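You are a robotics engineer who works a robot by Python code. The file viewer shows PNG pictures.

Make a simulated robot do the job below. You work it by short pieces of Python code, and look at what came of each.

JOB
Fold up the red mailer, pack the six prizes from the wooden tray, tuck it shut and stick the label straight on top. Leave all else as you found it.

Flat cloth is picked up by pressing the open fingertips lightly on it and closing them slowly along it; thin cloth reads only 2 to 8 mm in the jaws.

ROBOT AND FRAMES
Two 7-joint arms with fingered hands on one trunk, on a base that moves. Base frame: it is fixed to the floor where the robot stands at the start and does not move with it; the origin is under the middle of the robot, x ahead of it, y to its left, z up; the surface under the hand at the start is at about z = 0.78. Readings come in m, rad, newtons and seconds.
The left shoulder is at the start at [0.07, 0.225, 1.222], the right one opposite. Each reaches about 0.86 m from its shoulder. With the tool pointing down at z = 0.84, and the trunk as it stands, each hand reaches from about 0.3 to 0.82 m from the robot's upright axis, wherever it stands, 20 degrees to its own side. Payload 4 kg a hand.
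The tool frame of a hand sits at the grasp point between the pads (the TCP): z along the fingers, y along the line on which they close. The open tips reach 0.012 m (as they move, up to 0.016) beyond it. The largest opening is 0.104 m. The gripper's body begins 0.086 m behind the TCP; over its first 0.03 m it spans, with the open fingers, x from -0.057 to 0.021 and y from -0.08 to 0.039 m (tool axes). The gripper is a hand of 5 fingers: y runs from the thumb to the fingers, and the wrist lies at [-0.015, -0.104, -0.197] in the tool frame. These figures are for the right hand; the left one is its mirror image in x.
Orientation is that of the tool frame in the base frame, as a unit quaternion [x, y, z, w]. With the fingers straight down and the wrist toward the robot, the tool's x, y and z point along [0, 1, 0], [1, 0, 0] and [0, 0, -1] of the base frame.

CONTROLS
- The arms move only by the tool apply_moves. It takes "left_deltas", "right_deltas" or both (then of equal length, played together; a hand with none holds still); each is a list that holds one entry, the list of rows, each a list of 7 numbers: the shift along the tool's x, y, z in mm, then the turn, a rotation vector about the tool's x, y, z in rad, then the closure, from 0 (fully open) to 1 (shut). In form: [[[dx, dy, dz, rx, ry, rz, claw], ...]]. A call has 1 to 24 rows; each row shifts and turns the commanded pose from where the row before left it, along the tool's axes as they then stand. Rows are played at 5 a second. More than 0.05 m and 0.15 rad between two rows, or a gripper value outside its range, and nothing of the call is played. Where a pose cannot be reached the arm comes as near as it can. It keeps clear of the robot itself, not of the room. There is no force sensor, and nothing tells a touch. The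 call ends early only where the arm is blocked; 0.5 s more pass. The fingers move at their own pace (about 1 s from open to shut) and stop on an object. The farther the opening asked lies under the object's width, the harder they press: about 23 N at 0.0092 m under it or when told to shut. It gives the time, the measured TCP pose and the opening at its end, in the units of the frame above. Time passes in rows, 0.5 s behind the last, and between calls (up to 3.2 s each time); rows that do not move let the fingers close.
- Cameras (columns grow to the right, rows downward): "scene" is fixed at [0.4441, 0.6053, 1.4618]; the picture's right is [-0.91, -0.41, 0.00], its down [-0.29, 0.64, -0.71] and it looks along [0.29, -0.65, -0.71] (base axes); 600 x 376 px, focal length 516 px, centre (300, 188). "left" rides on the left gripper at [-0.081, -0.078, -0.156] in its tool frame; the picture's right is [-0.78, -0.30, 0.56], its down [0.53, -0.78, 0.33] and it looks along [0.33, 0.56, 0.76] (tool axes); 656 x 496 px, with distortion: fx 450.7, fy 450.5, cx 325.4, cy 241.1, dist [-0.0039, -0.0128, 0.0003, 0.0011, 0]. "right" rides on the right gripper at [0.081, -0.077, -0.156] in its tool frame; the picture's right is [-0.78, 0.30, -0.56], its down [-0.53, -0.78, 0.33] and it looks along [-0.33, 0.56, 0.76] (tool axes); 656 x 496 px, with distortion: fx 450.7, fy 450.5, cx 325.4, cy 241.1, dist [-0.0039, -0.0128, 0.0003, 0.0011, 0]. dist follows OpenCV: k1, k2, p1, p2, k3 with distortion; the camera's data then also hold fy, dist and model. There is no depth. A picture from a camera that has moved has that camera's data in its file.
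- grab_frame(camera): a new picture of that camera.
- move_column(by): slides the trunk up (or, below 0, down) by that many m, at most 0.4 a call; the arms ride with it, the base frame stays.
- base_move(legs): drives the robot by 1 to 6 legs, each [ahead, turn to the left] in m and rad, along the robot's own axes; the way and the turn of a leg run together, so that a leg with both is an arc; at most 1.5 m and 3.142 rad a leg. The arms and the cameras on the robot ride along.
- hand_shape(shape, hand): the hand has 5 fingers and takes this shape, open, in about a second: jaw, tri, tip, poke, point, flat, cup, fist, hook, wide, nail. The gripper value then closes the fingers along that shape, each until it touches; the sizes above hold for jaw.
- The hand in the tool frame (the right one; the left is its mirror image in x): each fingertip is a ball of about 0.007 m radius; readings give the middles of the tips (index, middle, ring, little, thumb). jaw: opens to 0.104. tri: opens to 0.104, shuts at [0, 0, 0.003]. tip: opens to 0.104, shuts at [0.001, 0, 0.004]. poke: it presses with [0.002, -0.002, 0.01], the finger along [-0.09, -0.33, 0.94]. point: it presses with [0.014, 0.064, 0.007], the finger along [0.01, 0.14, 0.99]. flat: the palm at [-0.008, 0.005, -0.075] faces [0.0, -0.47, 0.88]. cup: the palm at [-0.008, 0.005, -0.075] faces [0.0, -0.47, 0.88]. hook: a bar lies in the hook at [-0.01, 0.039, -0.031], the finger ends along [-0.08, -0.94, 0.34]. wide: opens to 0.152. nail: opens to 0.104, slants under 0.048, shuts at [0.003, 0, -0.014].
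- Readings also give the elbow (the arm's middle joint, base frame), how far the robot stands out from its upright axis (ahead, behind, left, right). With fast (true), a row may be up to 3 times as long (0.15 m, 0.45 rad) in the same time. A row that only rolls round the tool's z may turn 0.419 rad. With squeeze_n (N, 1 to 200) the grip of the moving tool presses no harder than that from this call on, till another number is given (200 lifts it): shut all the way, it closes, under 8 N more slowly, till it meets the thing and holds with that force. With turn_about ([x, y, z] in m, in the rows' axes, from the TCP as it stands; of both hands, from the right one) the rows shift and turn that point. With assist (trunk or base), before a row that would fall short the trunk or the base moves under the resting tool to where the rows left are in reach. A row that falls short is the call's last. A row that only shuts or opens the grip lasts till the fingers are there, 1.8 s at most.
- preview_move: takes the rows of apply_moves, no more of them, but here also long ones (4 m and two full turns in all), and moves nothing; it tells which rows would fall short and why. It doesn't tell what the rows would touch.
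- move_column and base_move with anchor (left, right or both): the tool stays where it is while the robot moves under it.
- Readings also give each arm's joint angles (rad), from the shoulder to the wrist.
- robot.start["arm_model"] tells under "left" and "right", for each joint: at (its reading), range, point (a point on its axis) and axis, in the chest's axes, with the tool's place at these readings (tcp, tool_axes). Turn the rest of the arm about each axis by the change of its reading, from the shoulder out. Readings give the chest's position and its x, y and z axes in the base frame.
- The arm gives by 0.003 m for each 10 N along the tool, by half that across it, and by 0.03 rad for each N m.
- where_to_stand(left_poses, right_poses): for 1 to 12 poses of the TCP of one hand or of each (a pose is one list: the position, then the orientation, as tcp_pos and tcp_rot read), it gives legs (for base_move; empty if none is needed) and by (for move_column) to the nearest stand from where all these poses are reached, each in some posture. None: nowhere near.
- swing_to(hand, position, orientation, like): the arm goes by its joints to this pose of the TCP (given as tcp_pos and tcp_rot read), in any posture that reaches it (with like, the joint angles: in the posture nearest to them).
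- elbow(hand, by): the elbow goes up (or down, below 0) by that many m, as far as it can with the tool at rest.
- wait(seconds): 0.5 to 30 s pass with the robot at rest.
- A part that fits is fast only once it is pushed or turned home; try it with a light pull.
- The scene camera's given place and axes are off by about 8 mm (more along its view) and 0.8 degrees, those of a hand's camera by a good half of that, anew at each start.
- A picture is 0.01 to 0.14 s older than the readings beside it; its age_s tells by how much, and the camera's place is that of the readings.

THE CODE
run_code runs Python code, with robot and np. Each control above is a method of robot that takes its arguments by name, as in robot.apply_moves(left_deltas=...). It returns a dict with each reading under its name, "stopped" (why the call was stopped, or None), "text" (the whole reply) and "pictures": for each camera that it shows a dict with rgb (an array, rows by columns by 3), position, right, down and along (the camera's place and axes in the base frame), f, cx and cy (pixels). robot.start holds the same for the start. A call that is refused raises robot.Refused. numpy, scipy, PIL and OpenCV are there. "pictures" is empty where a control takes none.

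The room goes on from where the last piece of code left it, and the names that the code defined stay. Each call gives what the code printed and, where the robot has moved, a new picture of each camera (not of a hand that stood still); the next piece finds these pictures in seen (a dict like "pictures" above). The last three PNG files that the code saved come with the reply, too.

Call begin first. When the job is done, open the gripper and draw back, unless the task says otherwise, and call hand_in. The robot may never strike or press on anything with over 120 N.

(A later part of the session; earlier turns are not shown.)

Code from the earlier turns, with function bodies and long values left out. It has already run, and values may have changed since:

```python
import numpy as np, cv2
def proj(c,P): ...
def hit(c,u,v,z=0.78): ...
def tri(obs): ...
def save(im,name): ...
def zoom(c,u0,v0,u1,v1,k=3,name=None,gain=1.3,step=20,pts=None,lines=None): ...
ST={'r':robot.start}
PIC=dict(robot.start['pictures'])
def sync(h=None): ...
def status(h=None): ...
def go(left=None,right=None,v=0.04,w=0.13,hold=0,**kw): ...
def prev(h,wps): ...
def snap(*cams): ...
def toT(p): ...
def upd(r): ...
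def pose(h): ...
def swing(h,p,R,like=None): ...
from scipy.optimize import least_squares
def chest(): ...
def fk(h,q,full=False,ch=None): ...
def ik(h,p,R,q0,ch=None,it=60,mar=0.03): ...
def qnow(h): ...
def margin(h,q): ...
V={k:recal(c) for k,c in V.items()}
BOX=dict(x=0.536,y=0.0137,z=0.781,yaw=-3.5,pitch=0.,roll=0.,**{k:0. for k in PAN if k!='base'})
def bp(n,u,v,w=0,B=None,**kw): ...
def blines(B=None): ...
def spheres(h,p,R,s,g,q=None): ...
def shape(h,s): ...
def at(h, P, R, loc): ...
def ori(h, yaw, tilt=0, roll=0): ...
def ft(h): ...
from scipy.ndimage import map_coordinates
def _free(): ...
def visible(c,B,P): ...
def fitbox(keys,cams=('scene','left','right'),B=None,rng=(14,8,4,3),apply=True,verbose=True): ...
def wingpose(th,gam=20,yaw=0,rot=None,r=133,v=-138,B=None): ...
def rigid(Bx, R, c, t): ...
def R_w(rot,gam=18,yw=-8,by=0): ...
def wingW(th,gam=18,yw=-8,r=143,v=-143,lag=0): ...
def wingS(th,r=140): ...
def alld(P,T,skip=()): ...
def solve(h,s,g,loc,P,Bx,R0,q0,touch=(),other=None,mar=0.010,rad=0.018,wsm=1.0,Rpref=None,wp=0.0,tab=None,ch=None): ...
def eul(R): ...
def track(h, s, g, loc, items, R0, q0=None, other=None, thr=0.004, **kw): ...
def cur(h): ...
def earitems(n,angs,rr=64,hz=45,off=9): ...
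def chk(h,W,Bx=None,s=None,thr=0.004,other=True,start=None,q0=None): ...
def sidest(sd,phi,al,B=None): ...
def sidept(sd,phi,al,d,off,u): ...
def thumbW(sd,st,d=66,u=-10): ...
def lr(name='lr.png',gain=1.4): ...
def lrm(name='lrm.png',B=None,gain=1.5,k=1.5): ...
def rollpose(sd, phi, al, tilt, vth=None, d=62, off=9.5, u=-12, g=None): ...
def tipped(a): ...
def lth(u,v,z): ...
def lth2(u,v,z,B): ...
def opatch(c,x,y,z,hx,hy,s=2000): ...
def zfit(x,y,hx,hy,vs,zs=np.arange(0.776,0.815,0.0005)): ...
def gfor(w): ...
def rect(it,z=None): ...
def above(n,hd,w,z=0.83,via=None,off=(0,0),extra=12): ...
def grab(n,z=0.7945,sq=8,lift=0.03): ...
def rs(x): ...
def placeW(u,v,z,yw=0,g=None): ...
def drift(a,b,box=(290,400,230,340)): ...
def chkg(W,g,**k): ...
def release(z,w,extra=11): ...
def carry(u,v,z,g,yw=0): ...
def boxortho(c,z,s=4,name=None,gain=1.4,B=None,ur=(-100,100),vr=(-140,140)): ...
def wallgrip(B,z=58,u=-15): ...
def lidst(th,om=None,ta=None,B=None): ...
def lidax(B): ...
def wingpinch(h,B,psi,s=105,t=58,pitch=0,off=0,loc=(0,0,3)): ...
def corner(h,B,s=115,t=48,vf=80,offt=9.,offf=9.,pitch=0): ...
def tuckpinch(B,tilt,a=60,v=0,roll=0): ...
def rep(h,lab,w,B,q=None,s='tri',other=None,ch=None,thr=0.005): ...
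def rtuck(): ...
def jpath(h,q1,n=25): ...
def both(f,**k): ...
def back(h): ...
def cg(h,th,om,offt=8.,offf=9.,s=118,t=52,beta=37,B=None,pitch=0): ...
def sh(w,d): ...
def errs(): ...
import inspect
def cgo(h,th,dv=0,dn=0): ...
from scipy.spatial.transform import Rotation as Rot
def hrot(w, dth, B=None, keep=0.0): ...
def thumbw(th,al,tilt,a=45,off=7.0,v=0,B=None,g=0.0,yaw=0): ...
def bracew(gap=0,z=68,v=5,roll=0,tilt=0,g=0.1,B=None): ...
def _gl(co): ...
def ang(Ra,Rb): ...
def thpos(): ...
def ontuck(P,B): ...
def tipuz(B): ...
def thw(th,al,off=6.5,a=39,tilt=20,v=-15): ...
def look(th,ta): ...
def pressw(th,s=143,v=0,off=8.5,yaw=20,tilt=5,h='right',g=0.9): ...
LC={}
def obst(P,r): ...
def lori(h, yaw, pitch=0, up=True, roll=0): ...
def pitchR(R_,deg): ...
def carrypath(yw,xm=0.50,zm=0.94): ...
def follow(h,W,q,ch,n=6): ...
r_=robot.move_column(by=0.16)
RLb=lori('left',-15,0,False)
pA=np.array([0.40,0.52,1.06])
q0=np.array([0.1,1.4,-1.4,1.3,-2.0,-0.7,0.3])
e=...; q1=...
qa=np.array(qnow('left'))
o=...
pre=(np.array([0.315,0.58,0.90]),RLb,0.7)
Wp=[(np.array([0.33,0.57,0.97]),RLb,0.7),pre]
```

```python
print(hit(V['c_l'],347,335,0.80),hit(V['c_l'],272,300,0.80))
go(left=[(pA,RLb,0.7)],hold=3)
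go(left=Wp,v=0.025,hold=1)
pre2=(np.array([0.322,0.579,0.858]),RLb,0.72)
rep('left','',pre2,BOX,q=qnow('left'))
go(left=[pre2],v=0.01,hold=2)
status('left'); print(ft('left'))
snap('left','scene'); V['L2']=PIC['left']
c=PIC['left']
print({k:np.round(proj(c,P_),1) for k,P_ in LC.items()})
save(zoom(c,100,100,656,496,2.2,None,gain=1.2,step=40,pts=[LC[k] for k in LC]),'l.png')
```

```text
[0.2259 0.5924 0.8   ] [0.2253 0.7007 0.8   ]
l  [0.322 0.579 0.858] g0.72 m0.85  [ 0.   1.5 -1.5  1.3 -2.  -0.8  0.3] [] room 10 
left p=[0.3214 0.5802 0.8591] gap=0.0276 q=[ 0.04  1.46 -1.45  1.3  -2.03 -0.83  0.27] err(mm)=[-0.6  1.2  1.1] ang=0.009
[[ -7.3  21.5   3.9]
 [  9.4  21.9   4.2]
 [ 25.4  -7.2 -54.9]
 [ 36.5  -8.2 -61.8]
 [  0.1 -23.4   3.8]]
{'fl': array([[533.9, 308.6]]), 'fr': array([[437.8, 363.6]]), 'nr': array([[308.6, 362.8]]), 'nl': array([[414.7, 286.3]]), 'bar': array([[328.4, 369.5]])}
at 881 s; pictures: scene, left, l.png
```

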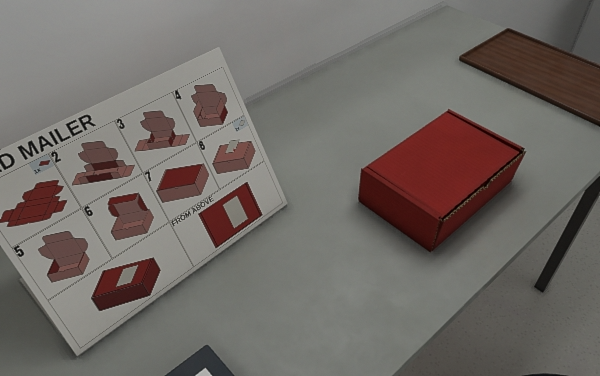

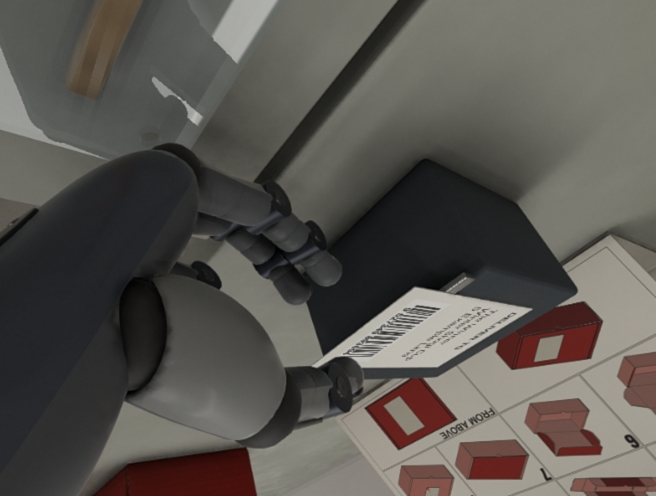

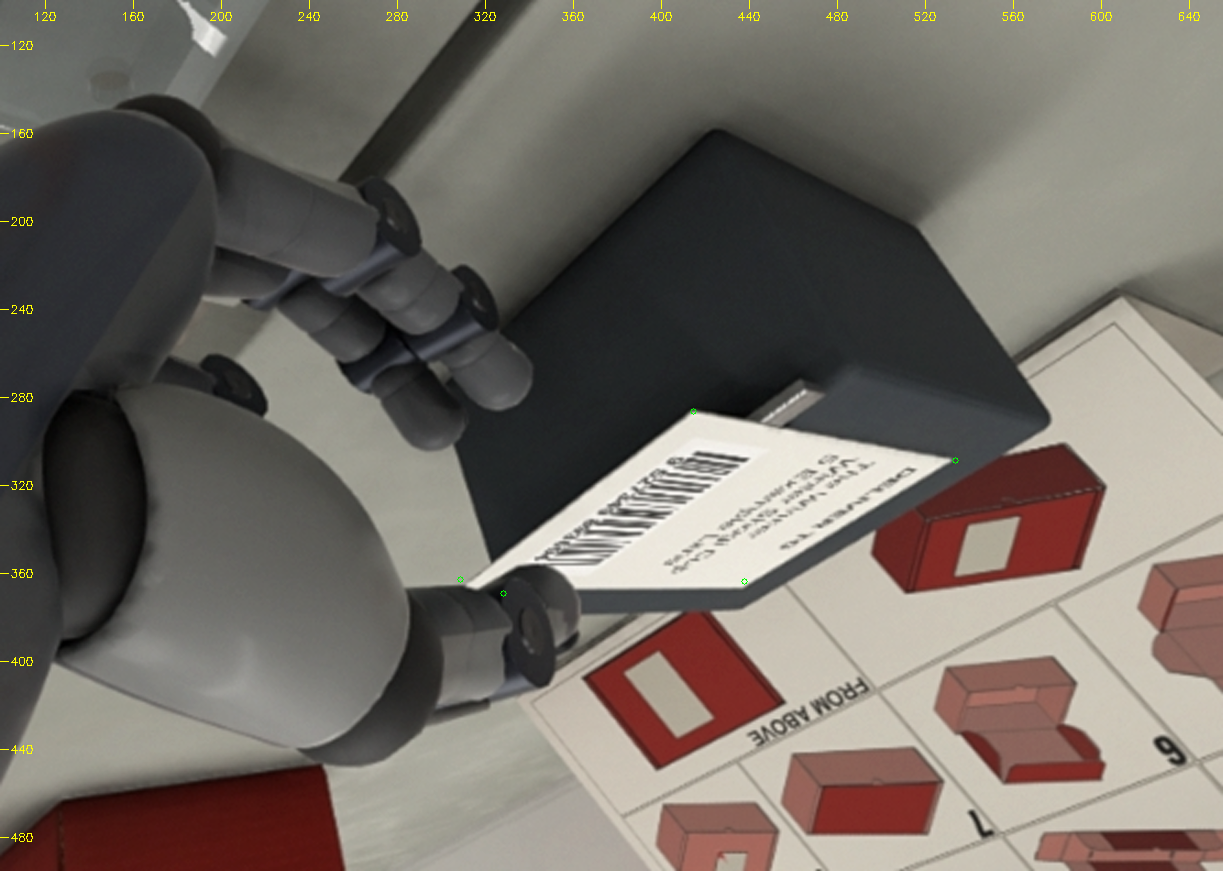

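```python
for nm,a_,l_ in (('fl',(533,309),(348.5,199.5)),('fr',(438.5,366.5),(429,144)),('nr',(311,366),(502.5,260.5)),('nl',(415,286.5),(397.5,320.5))):
    r_=tri([(V['L2'],)+a_,(V['L1'],)+l_]); print(nm,r_); LC[nm]=r_[0]
zl=(LC['nr'][2]+LC['nl'][2])/2; xl=(LC['nr'][0]+LC['nl'][0])/2; yl=(LC['nr'][1]+LC['nl'][1])/2
Pg=np.array([xl+0.0115,yl,zl]); print(Pg)
wg=(at('left',Pg,RLb,[0.5,-0.7,4])-np.array([-0.0006,0.0012,0.0011]),RLb,0.72)
go(left=[wg],v=0.006,hold=2)
status('left')
p_,R_=pose('left'); print(np.round(p_+(R_@ft('left').T).T/1000,4))
snap('left'); c=PIC['left']
save(zoom(c,200,180,656,460,2.6,None,gain=1.3,step=40,pts=[LC[k] for k in LC]),'l.png')
```

```text
fl (array([0.4654, 0.6068, 0.8575]), [array([0.7, 0.1]), array([0.5, 0.1])])
fr (array([0.4652, 0.5321, 0.8573]), [array([-0.1, -0. ]), array([-0.1, -0. ])])
nr (array([0.3525, 0.5325, 0.8573]), [array([-0.2, -0. ]), array([-0.2, -0.1])])
nl (array([0.3517, 0.607 , 0.8577]), [array([0.4, 0.1]), array([0.3, 0.1])])
[0.3636 0.5697 0.8575]
left p=[0.359  0.5701 0.8566] gap=0.0276 q=[ 0.11  1.44 -1.4   1.31 -2.07 -0.72  0.3 ] err(mm)=[-1.2  1.   0.9] ang=0.009
[[0.3646 0.576  0.835 ]
 [0.3605 0.5598 0.8347]
 [0.2994 0.5601 0.8641]
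 [0.2898 0.5512 0.8652]
 [0.3628 0.5691 0.88  ]]
at 883 s; pictures: scene, left, l.png
```

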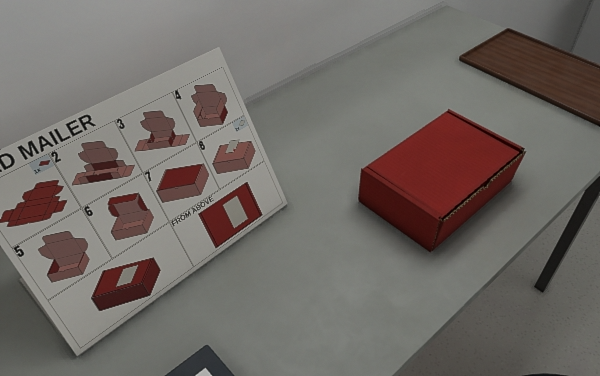

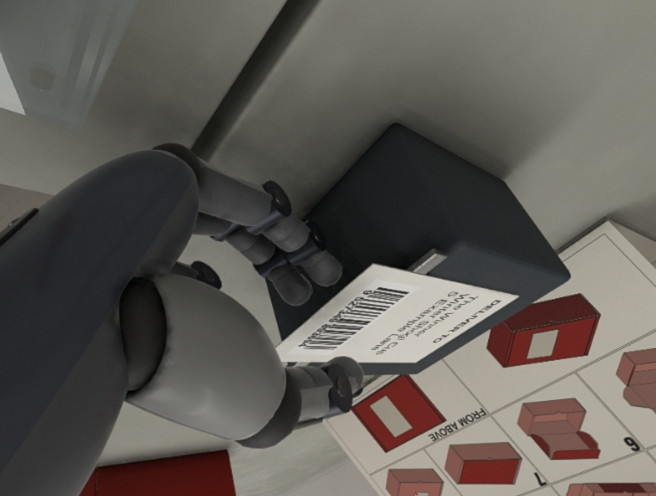

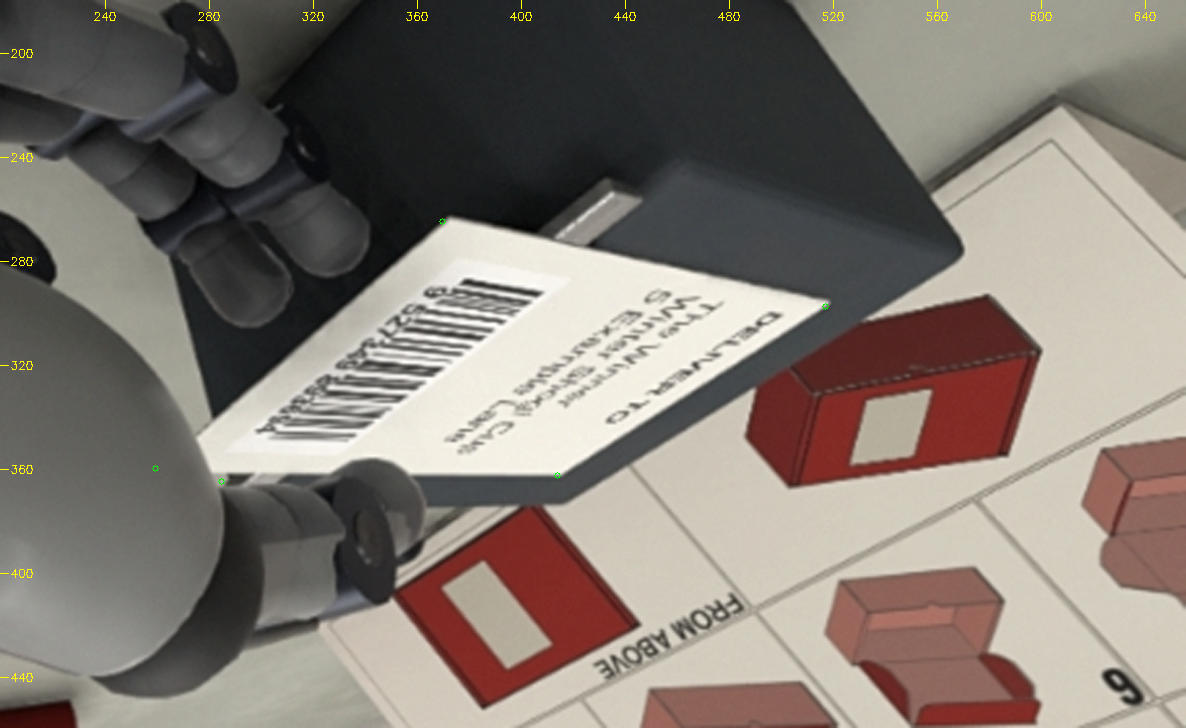

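```python
wg=sh(wg,[0.0015,0,0])
go(left=[wg],v=0.003,hold=1)
go(left=[(wg[0],wg[1],0.82)],hold=1,squeeze_n=18)
go(left=[(wg[0],wg[1],0.92)],hold=1)
go(left=[(wg[0],wg[1],1.0)],hold=3)
status('left'); print(ft('left'))
p_,R_=pose('left'); print(np.round(p_+(R_@ft('left').T).T/1000,4))
snap('left'); c=PIC['left']; V['L3']=c
save(zoom(c,200,180,656,460,2.6,None,gain=1.3,step=40,pts=[LC[k] for k in LC]),'l.png')
```

```text
left p=[0.361  0.5713 0.8561] gap=0.0038 q=[ 0.11  1.44 -1.4   1.31 -2.08 -0.71  0.31] err(mm)=[-0.7  2.2  0.4] ang=0.007
[[ -7.5   5.8   2.9]
 [  8.8   6.2   1.6]
 [ 25.   -4.3 -65. ]
 [ 36.8  -4.9 -69.6]
 [  0.2  -3.6   0.9]]
[[0.3657 0.5778 0.8502]
 [0.3603 0.5623 0.85  ]
 [0.2918 0.5639 0.8608]
 [0.2843 0.5537 0.8614]
 [0.3619 0.5709 0.8597]]
at 887 s; pictures: scene, left, l.png
```

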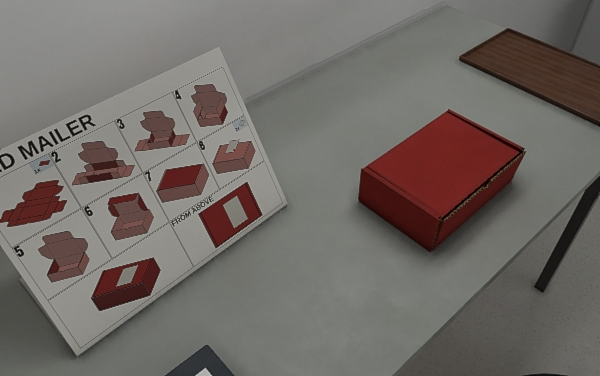

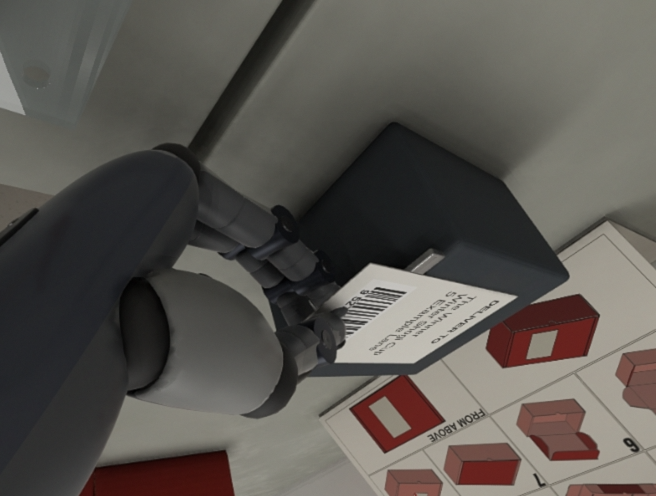

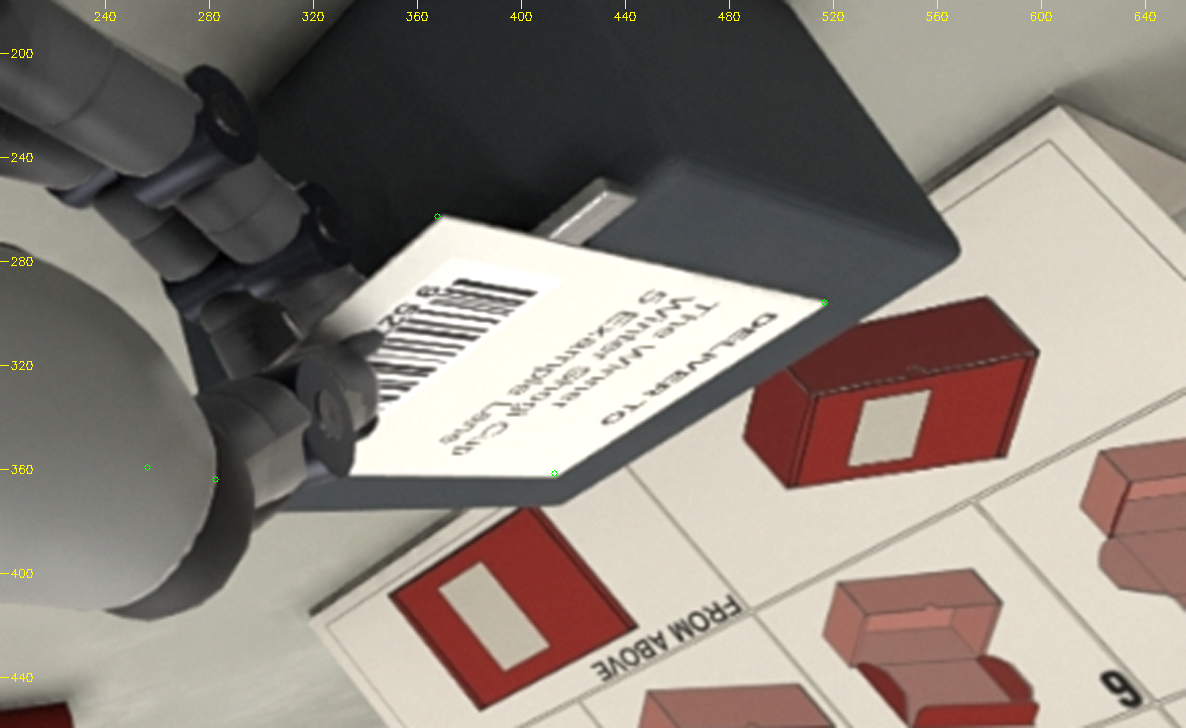

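```python
w0=(wg[0].copy(),wg[1],1.0)
go(left=[sh(w0,[-0.008,0,0.002])],v=0.002,hold=1)
status('left'); print(ft('left'))
snap('left'); c=PIC['left']
blk=[np.array([0.3891,0.6298,0.78])]
save(zoom(c,200,100,656,460,2.6,None,gain=1.3,step=40,pts=[LC[k] for k in LC]+[hit(V['L3'],395,123,0.78),hit(V['L3'],569,277,0.853)]),'l.png')
```

```text
left p=[0.3524 0.5689 0.8593] gap=0.0035 q=[ 0.09  1.45 -1.41  1.32 -2.06 -0.73  0.29] err(mm)=[-1.3 -0.1  1.6] ang=0.006
[[ -8.6   5.4   3.3]
 [  9.    6.8   1.5]
 [ 25.   -4.3 -65. ]
 [ 36.8  -4.9 -69.6]
 [ -0.2  -4.8   0.3]]
at 889 s; pictures: scene, left, l.png
```

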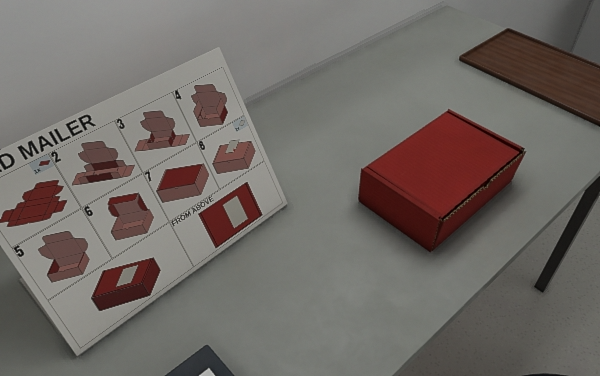

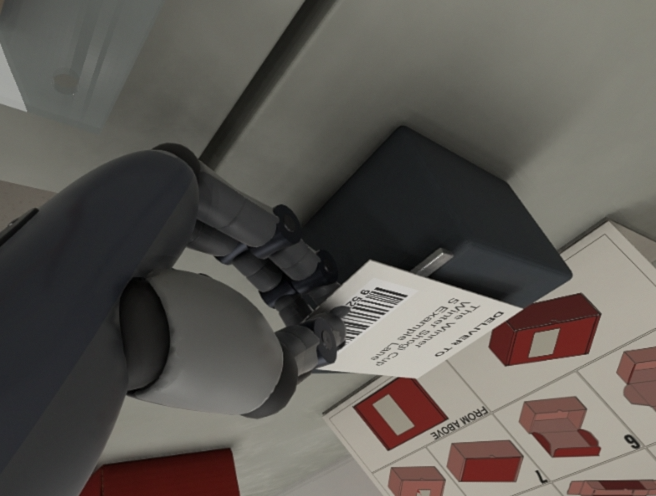

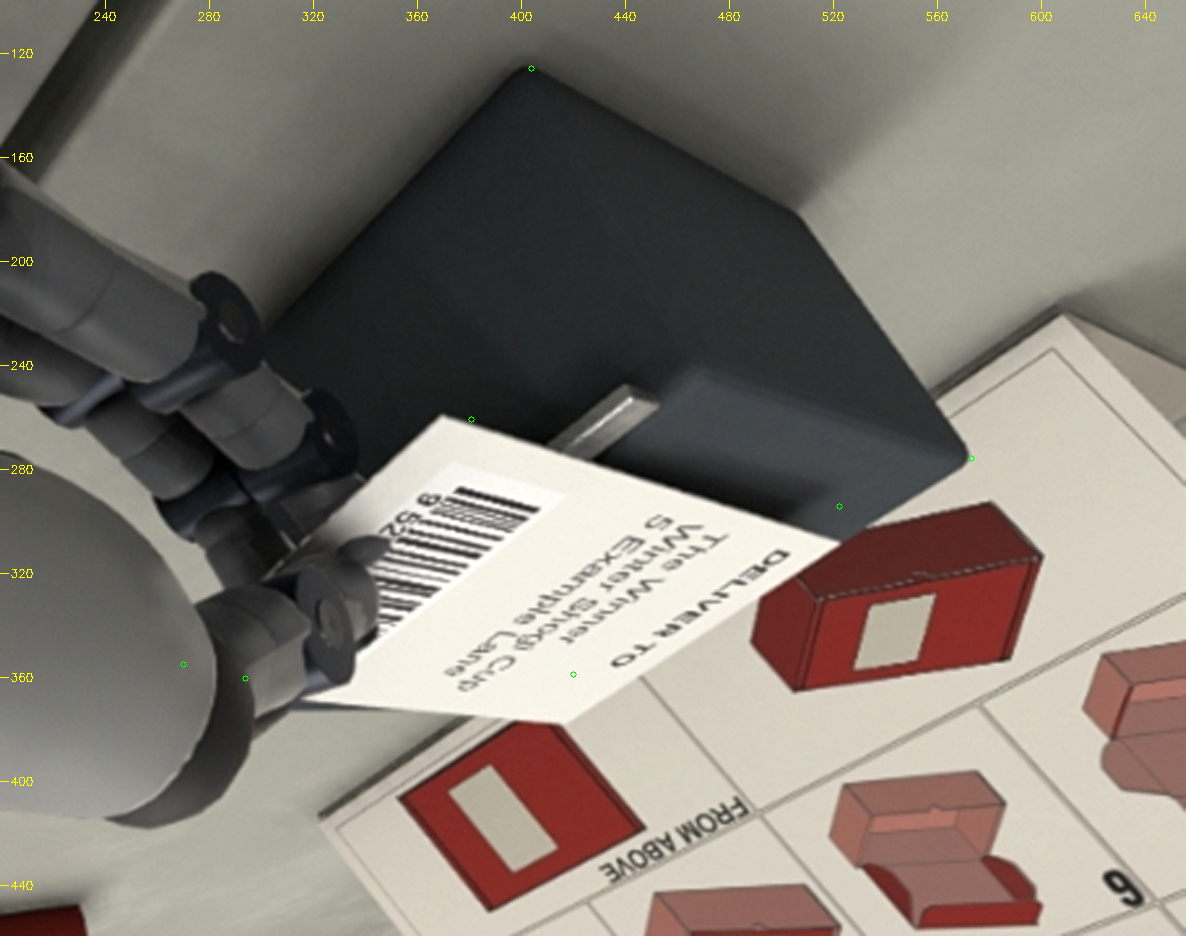

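```python
W=[(np.array([0.345,0.57,0.90]),RLb,1.0),(np.array([0.40,0.47,0.94]),RLb,1.0),(np.array([0.46,0.28,0.95]),RLb,1.0),(np.array([0.455,0.10,0.96]),pitchR(RLb,12),1.0),(np.array([0.452,-0.02,0.96]),pitchR(RLb,20),1.0)]
print(prev('left',W)); chk('left',W,BOX,'tri')
go(left=W[:1],v=0.008,hold=1)
snap('left'); V['L4']=PIC['left']; PL4=pose('left')
go(left=W[1:3],v=0.018,hold=1)
status('left')
snap('left','scene'); V['L5']=PIC['left']; V['S5']=PIC['scene']; PL5=pose('left')
save(np.hstack([zoom(V['L4'],240,220,580,440,2.6,None,gain=1.2,step=40),zoom(V['L5'],240,220,580,440,2.6,None,gain=1.2,step=40)]),'l.png')
```

```text
every row is in reach
left fingertips at the last pose, as now bent (base frame): [[0.445, -0.115, 0.955], [0.434, -0.127, 0.956], [0.379, -0.101, 0.99], [0.368, -0.107, 0.993], [0.442, -0.121, 0.966]]
chk left margin 0.26 ikerr 0.000 {'room': (-5, 'f0', '1/37')}
left p=[0.4587 0.2822 0.9503] gap=0.0021 q=[ 0.42  1.3  -1.34  2.15 -0.4  -0.65 -1.51] err(mm)=[-1.3  2.2  0.3] ang=0.005
at 895 s; pictures: scene, left, l.png
```

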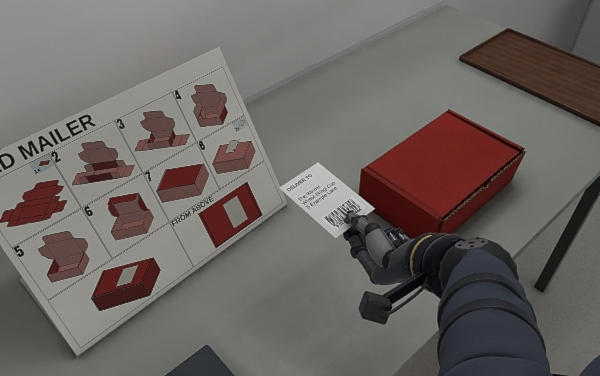

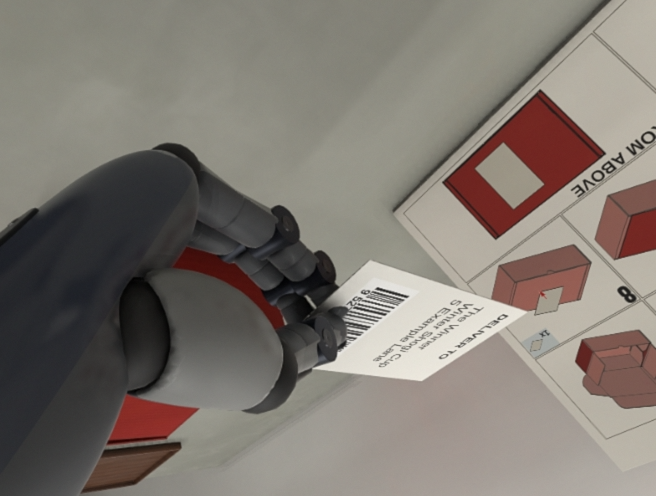

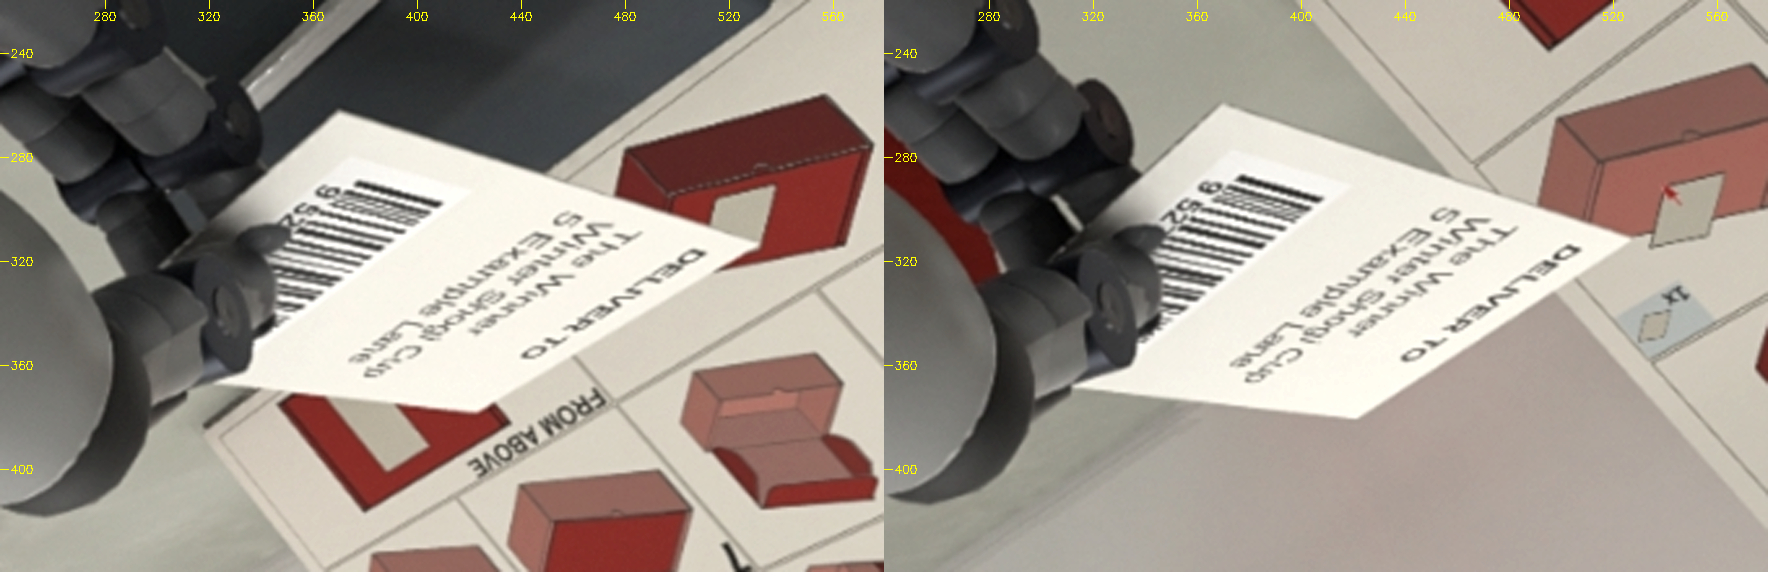

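```python
LL,LW=0.114,0.0755
def labR(x): return Rot.from_euler('ZYX',x[3:6],degrees=True).as_matrix()
def labpts(x,uv): return x[:3]+(labR(x)@np.c_[uv,np.zeros(len(uv))].T).T
def labcorners(x): return labpts(x,np.array([[1,1],[1,-1],[-1,-1],[-1,1]])*[LL/2,LW/2])
def lablines(x):
    C=labcorners(x); return [np.vstack([C,C[:1]])]
def labedges(n=14):
    E=[];D=[]
    for t_ in np.linspace(-0.9,0.9,n):
        for s_ in (1,-1):
            E.append([t_*LL/2,s_*LW/2]);D.append([[1,0],[0,s_]])
            E.append([s_*LL/2,t_*LW/2]);D.append([[0,1],[s_,0]])
    return np.array(E),np.array(D,float)
def fitlab(x0,cams,rng=(14,7,4,3),free=range(6),verbose=True):
    x=np.array(x0,float);E,D=labedges();free=list(free)
    for r_ in rng:
        obs=[]
        for c in cams:
            I=c['rgb'].astype(float).min(2)
            P=proj(c,labpts(x,E));Tn=proj(c,labpts(x,E+0.002*D[:,0]))-P;O=proj(c,labpts(x,E+0.002*D[:,1]))-P
            Tn/=np.linalg.norm(Tn,axis=1)[:,None];N=np.c_[-Tn[:,1],Tn[:,0]];N*=np.sign((N*O).sum(1))[:,None]
            ts=np.arange(-r_-3,r_+3.01,0.25);Q=P[:,None]+ts[None,:,None]*N[:,None]
            v=map_coordinates(I,[Q[...,1],Q[...,0]],order=1,mode='nearest')
            cen=proj(c,labpts(x,np.array([[a_,b_] for a_ in (0.0,0.02,0.04) for b_ in (-0.02,0,0.02)])))
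            wh=np.percentile(map_coordinates(I,[cen[:,1],cen[:,0]],order=1,mode='nearest'),70)
            g=v[:,:-8]-v[:,8:];ins=v[:,:-8]; sc=g*(ins>0.8*wh)
            k=sc.argmax(1);ok=(sc.max(1)>0.12*wh)&(k>0)&(k<sc.shape[1]-1)&(P[:,0]>3)&(P[:,1]>3)&(P[:,0]<I.shape[1]-3)&(P[:,1]<I.shape[0]-3)
            t=ts[4:-4][k]
            obs.append((c,E[ok],(P+t[:,None]*N)[ok],N[ok]))
        def res(y):
            z=x.copy();z[free]=y
            return np.concatenate([((proj(c,labpts(z,e))-q)*n).sum(1) for c,e,q,n in obs if len(e)])
        s_=least_squares(res,x[free],loss='cauchy',f_scale=max(0.4,r_/6),x_scale=np.array([.001,.001,.001,1,1,1])[free]);x[free]=s_.x
    if verbose: print('label',np.round(x[:3],4),'yaw/pitch/roll',np.round(x[3:],1),'med %.2f'%np.median(np.abs(s_.fun)),[len(o[1]) for o in obs])
    return x
def lab2tool(x,P): return (P[1].T@(x[:3]-P[0]),P[1].T@labR(x))
def tool2lab(rel,P): return np.r_[P[0]+P[1]@rel[0],Rot.from_matrix(P[1]@rel[1]).as_euler('ZYX',degrees=True)]
x0=np.r_[PL5[0]+[0.048,0,0.005],0,-5,0]
xl5=fitlab(x0,[V['L5'],V['S5']]); fitlab(xl5,[V['L5']]); fitlab(xl5,[V['S5']])
REL=lab2tool(xl5,PL5)
print(type(blines()),np.shape(blines()[0]))
def labshow(x,cams,name='lab.png',k=None,extra=[]):
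    ims=[]
    for c in cams:
        P=proj(c,labcorners(x));m=P.mean(0);r_=max(np.abs(P-m).max()*1.35,40)
        H_,W_=c['rgb'].shape[:2]
        u0=int(np.clip(m[0]-r_,0,W_-10));v0=int(np.clip(m[1]-r_,0,H_-10));u1=int(np.clip(m[0]+r_,10,W_));v1=int(np.clip(m[1]+r_,10,H_))
        im=zoom(c,u0,v0,u1,v1,620/(2*r_),None,gain=1.2,step=40,lines=lablines(x)+extra)
        o=np.zeros((630,630,3),np.uint8);o[:im.shape[0],:im.shape[1]]=im[:630,:630];ims.append(o)
    save(np.hstack(ims),name)
labshow(xl5,[V['L5'],V['S5']])
```

```text
label [0.5057 0.2819 0.9573] yaw/pitch/roll [-0.3 -4.8 -1.3] med 0.43 [41, 50]
label [0.5085 0.2802 0.9561] yaw/pitch/roll [ 0.  -5.1 -1.8] med 0.03 [41]
label [0.5044 0.2868 0.9585] yaw/pitch/roll [-0.3 -5.3 -2. ] med 0.03 [51]
<class 'list'> (5, 3)
at 895 s; pictures: lab.png
```

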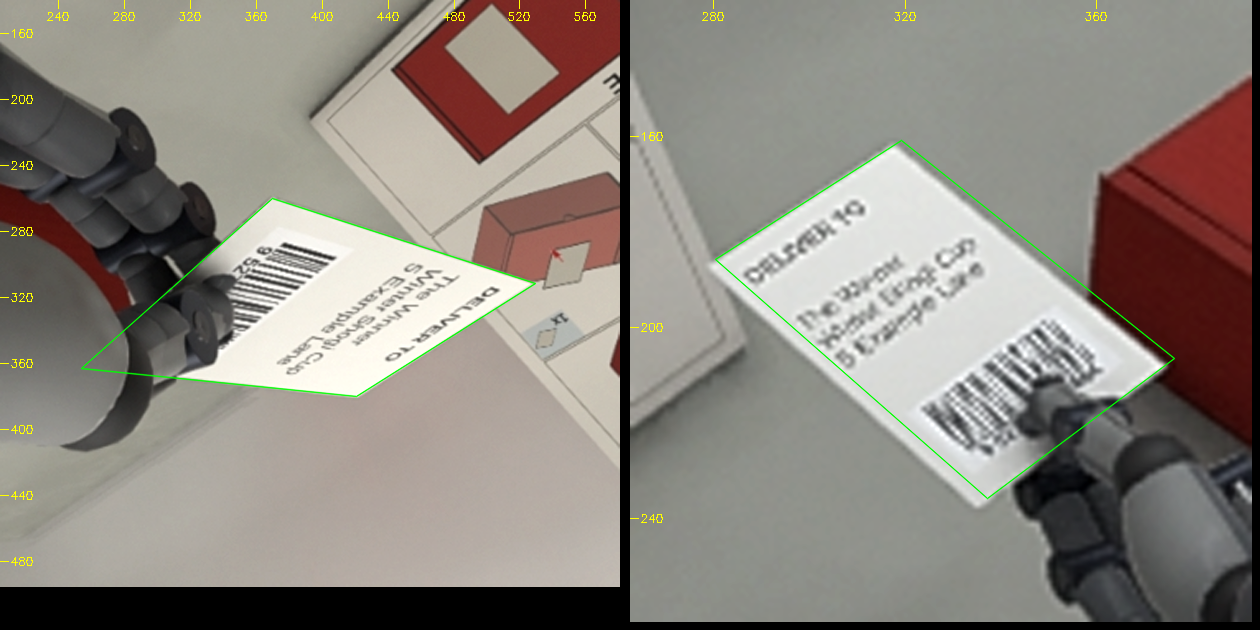

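```python
xl=fitlab(xl5,[V['L5']]); REL=lab2tool(xl,PL5)
def labgoal(phi,hgt=0.,du=0,dv=0,dyaw=0,droll=0):
    # far edge middle on the lid top at u=+57
    Pf=bp('lid',164+(81.6-57-du),-20+dv,-1.8-hgt)
    x=np.r_[0,0,0,BOX['yaw']+dyaw,phi,droll]
    x[:3]=Pf-labR(x)@np.array([LL/2,0,0]); return x
def toolfor(x,rel=None,g=1.0):
    rel=rel or REL; R_=labR(x)@rel[1].T
    return (x[:3]-R_@rel[0],R_,g)
print(bp('lid',164+24.6,-20,-1.8),bp('lid',164+138.6,-20,-1.8))
qb=ik('left',*toolfor(labgoal(20))[:2],np.array([0.6,0.4,-1.5,1.9,0.1,-1.3,-1.8]))[0]
for phi in (12,15,18,21):
    w_=toolfor(labgoal(phi)); rep('left',phi,w_,BOX,q=qb,thr=0.03)
    rep('left',phi,(w_[0],w_[1],0.75),BOX,q=qb,thr=0.03)
def pinw(u=46,v=-20,hgt=0,g=0.7,yaw=90,tilt=0):
    P=bp('lid',164+81.6-u,v,-1.5-7-hgt); R_=ori('right',yaw+BOX['yaw'],tilt)
    return (at('right',P,R_,[0.3,0,3.4]),R_,g)
Sl=spheres('left',*toolfor(labgoal(18))[:2],'tri',1.0,qb)
rep('right','',pinw(hgt=4),BOX,s='tip',other=Sl,thr=0.03)
```

```text
label [0.5085 0.2802 0.9561] yaw/pitch/roll [ 0.  -5.1 -1.8] med 0.03 [41]
[ 0.5554 -0.0227  0.8645] [ 0.4414 -0.0233  0.8633]
l 12 [ 0.45  -0.021  0.886] g1.00 m0.65  [ 0.6  0.4 -1.5  1.9  0.1 -1.3 -1.8] [('F', 'f1', 0), ('lid', 'f1', 2), ('tuck', 'f1', 2), ('lid', 'f0', 6)] room 82 
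l 12 [ 0.45  -0.021  0.886] g0.75 m0.65  [ 0.6  0.4 -1.5  1.9  0.1 -1.3 -1.8] [('lid', 'f1', -8), ('lid', 'f0', -8), ('tuck', 'f1', -8), ('F', 'f1', -7)] room 69 
l 15 [ 0.452 -0.021  0.891] g1.00 m0.64  [ 0.7  0.4 -1.5  1.9  0.1 -1.4 -1.8] [('F', 'f1', 7), ('lid', 'f1', 9), ('tuck', 'f1', 9), ('lid', 'f0', 12)] room 89 
l 15 [ 0.452 -0.021  0.891] g0.75 m0.64  [ 0.7  0.4 -1.5  1.9  0.1 -1.4 -1.8] [('F', 'f1', -4), ('lid', 'f1', -4), ('tuck', 'f1', -4), ('lid', 'f0', -2)] room 77 
l 18 [ 0.453 -0.021  0.896] g1.00 m0.63  [ 0.7  0.4 -1.5  1.9  0.2 -1.4 -1.9] [('F', 'f1', 14), ('lid', 'f1', 16), ('tuck', 'f1', 16), ('lid', 'f0', 17)] room 97 
l 18 [ 0.453 -0.021  0.896] g0.75 m0.63  [ 0.7  0.4 -1.5  1.9  0.2 -1.4 -1.9] [('lid', 'f1', 2), ('F', 'f1', 3), ('tuck', 'f1', 3), ('lid', 'f0', 5)] room 85 
l 21 [ 0.455 -0.021  0.902] g1.00 m0.61  [ 0.7  0.4 -1.4  1.9  0.3 -1.4 -1.9] [('F', 'f1', 22), ('lid', 'f1', 22), ('lid', 'f0', 22), ('tuck', 'f1', 23)] room 105 
l 21 [ 0.455 -0.021  0.902] g0.75 m0.61  [ 0.7  0.4 -1.4  1.9  0.3 -1.4 -1.9] [('lid', 'f1', 9), ('F', 'f1', 10), ('tuck', 'f1', 10), ('lid', 'f0', 11)] room 91 
r  [ 0.545 -0.023  0.879] g0.70 m0.78  [ 1.1  0.4 -1.5  1.2  1.8 -0.9 -1. ] [('lid', 'th', 4), ('lid', 'f0', 4), ('B', 'th', 29), ('B', 'f0', 30)] room 88 (73, 'f0', 'th')
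at 895 s; pictures: none, as the robot has not moved
```

```python
wh_=toolfor(labgoal(18,25))
W=[(np.array([0.455,0.10,0.96]),pitchR(RLb,14),1.0),sh(wh_,[0,0,0.02]),wh_]
print(prev('left',W)); chk('left',W,BOX,'tri')
go(left=W[:2],v=0.018,w=0.08)
go(left=W[2:],v=0.006,hold=1)
shape('right','tip')
WR=[sh(pinw(hgt=70),[0,-0.10,0.03]),sh(pinw(hgt=60),[0,-0.03,0])]
print(prev('right',WR)); chk('right',WR,BOX,'tip')
go(right=WR,v=0.025,hold=2)
status()
snap('scene','left','right')
x0=tool2lab(REL,pose('left'))
xs={k:fitlab(x0,[PIC[k]]) for k in ('left','scene','right')}
print('goal',np.round(labgoal(18,25),4))
bs={k:fitbox(['x','y','yaw'],cams=(k,),B=BOX,apply=False) for k in ('left','scene','right')}
labshow(xs['left'],[PIC['left'],PIC['scene'],PIC['right']],extra=blines(BOX)[:4])
```

```text
every row is in reach
left fingertips at the last pose, as now bent (base frame): [[0.444, -0.116, 0.916], [0.435, -0.129, 0.917], [0.381, -0.104, 0.955], [0.37, -0.11, 0.958], [0.444, -0.122, 0.926]]
chk left margin 0.26 ikerr 0.000 {}
every row is in reach
right fingertips at the last pose, as now bent (base frame): [[0.535, -0.134, 0.932], [0.518, -0.197, 0.978], [0.532, -0.205, 0.99], [0.542, -0.211, 0.997], [0.489, -0.243, 0.932]]
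chk right margin 0.54 ikerr 0.000 {}
left p=[ 0.4515 -0.0208  0.9226] gap=0.0021 q=[ 0.69  0.36 -1.43  1.96  0.26 -1.44 -1.86] err(mm)=[-1.2  0.5  1.2] ang=0.001
right p=[ 0.5452 -0.0529  0.9352] gap=0.0329 q=[ 1.08  0.49 -1.36  1.32  1.68 -1.   -0.96] err(mm)=[ 1.2 -0.2  0.7] ang=0.005
label [ 0.5009 -0.0272  0.9028] yaw/pitch/roll [-1.6 19.9 -3.1] med 0.20 [30]
label [ 0.5448 -0.0838  0.8485] yaw/pitch/roll [-7.8 22.  -8.2] med 0.18 [56]
label [ 0.4987 -0.0194  0.9085] yaw/pitch/roll [ 0.5 17.   1.9] med 0.03 [41]
goal [ 0.5009 -0.023   0.9072  0.3    18.      0.    ]
fit x=0.4984(0.1) y=-0.0054(0.1) yaw=0.2(0.1) med 0.45 [('left', 122)]
fit x=0.4974(0.5) y=-0.0023(0.4) yaw=0.0(0.3) med 0.33 [('scene', 134)]
fit x=0.499(0.1) y=-0.0065(0.1) yaw=0.5(0.1) med 0.06 [('right', 58)]
at 905 s; pictures: scene, right, left, lab.png
```

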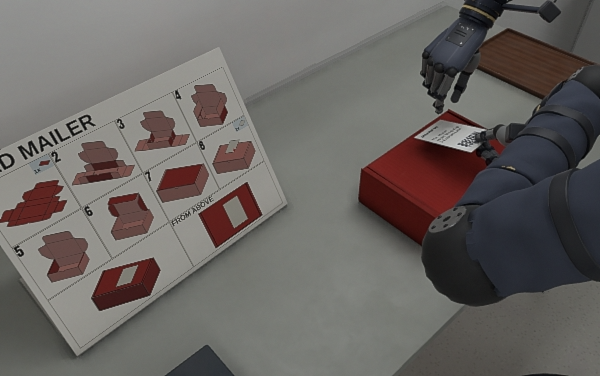

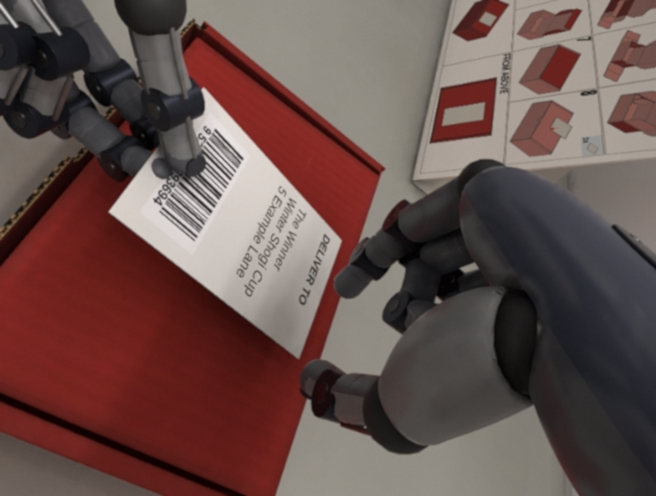

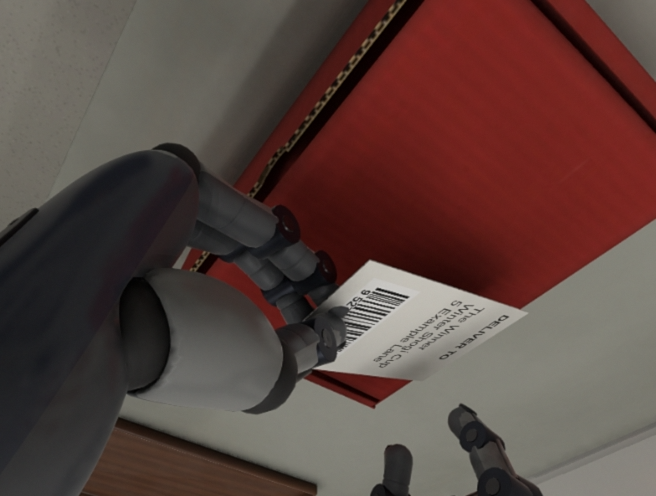

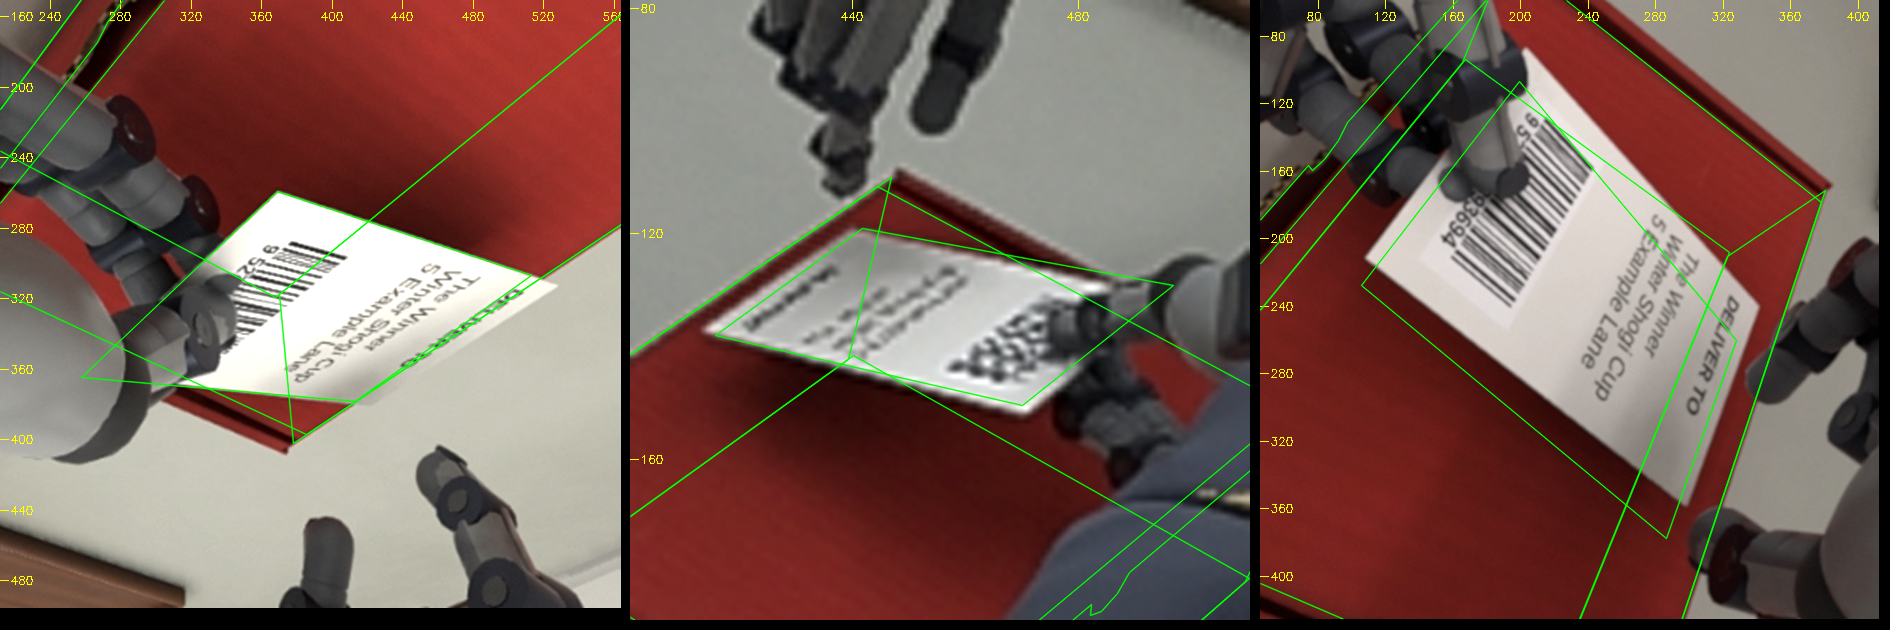

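```python
src_=inspect.getsource(fitlab).replace('ins>0.8*wh','ins>0.55*wh').replace('0.12*wh','0.2*wh'); exec(src_)
def inbox(x,B):
    Rb=Rot.from_euler('z',B['yaw'],degrees=True).as_matrix();O=np.array([B['x'],B['y'],B['z']])
    C=(labcorners(x)-O)@Rb*1000
    e=C[0]-C[1];l=(C[0]+C[1]-C[2]-C[3])/2
    return 'far-l %s far-r %s near-r %s | far edge yaw %.1f long yaw %.1f'%(np.round(C[0],1),np.round(C[1],1),np.round(C[2],1),np.degrees(np.arctan2(-e[0],e[1])),np.degrees(np.arctan2(l[1],l[0])))
def measure(show=True):
    x0=tool2lab(REL,pose('left'))
    Bj=fitbox(['x','y','yaw'],B=BOX,apply=False,verbose=True)
    bl=fitbox(['x','y','yaw'],cams=('left',),B=BOX,apply=False,verbose=False)
    br=fitbox(['x','y','yaw'],cams=('right',),B=BOX,apply=False,verbose=False)
    print('REL  ',inbox(x0,bl))
    xr=fitlab(x0,[PIC['right']],verbose=False); print('right',inbox(xr,br))
    xj=fitlab(x0,[PIC['right'],PIC['scene'],PIC['left']],rng=(6,4,3)); print('joint',inbox(xj,Bj))
    if show: labshow(xj,[PIC['left'],PIC['scene'],PIC['right']])
    return xj,Bj
xj,Bj=measure()
save(zoom(PIC['right'],0,0,400,496,2,None,gain=1.5,step=40,lines=blines(Bj)),'r.png')
```

```text
fit x=0.4986(0.1) y=-0.0053(0.1) yaw=0.3(0.1) med 0.67 [('scene', 119), ('left', 122), ('right', 52)]
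REL   far-l [ 55.3  20.8 109.6] far-r [ 55.4 -54.7 109.7] near-r [-53.  -54.9 145. ] | far edge yaw 0.1 long yaw 0.1
right far-l [ 53.8  23.8 113. ] far-r [ 53.7 -51.7 111.8] near-r [-55.1 -52.1 145.9] | far edge yaw -0.1 long yaw 0.2
label [ 0.4985 -0.0204  0.9101] yaw/pitch/roll [ 0.6 17.2  0.9] med 0.46 [49, 51, 32]
joint far-l [ 54.3  23.  112.8] far-r [ 54.3 -52.4 111.6] near-r [-54.5 -53.1 145.4] | far edge yaw 0.1 long yaw 0.3
at 905 s; pictures: lab.png, r.png
```

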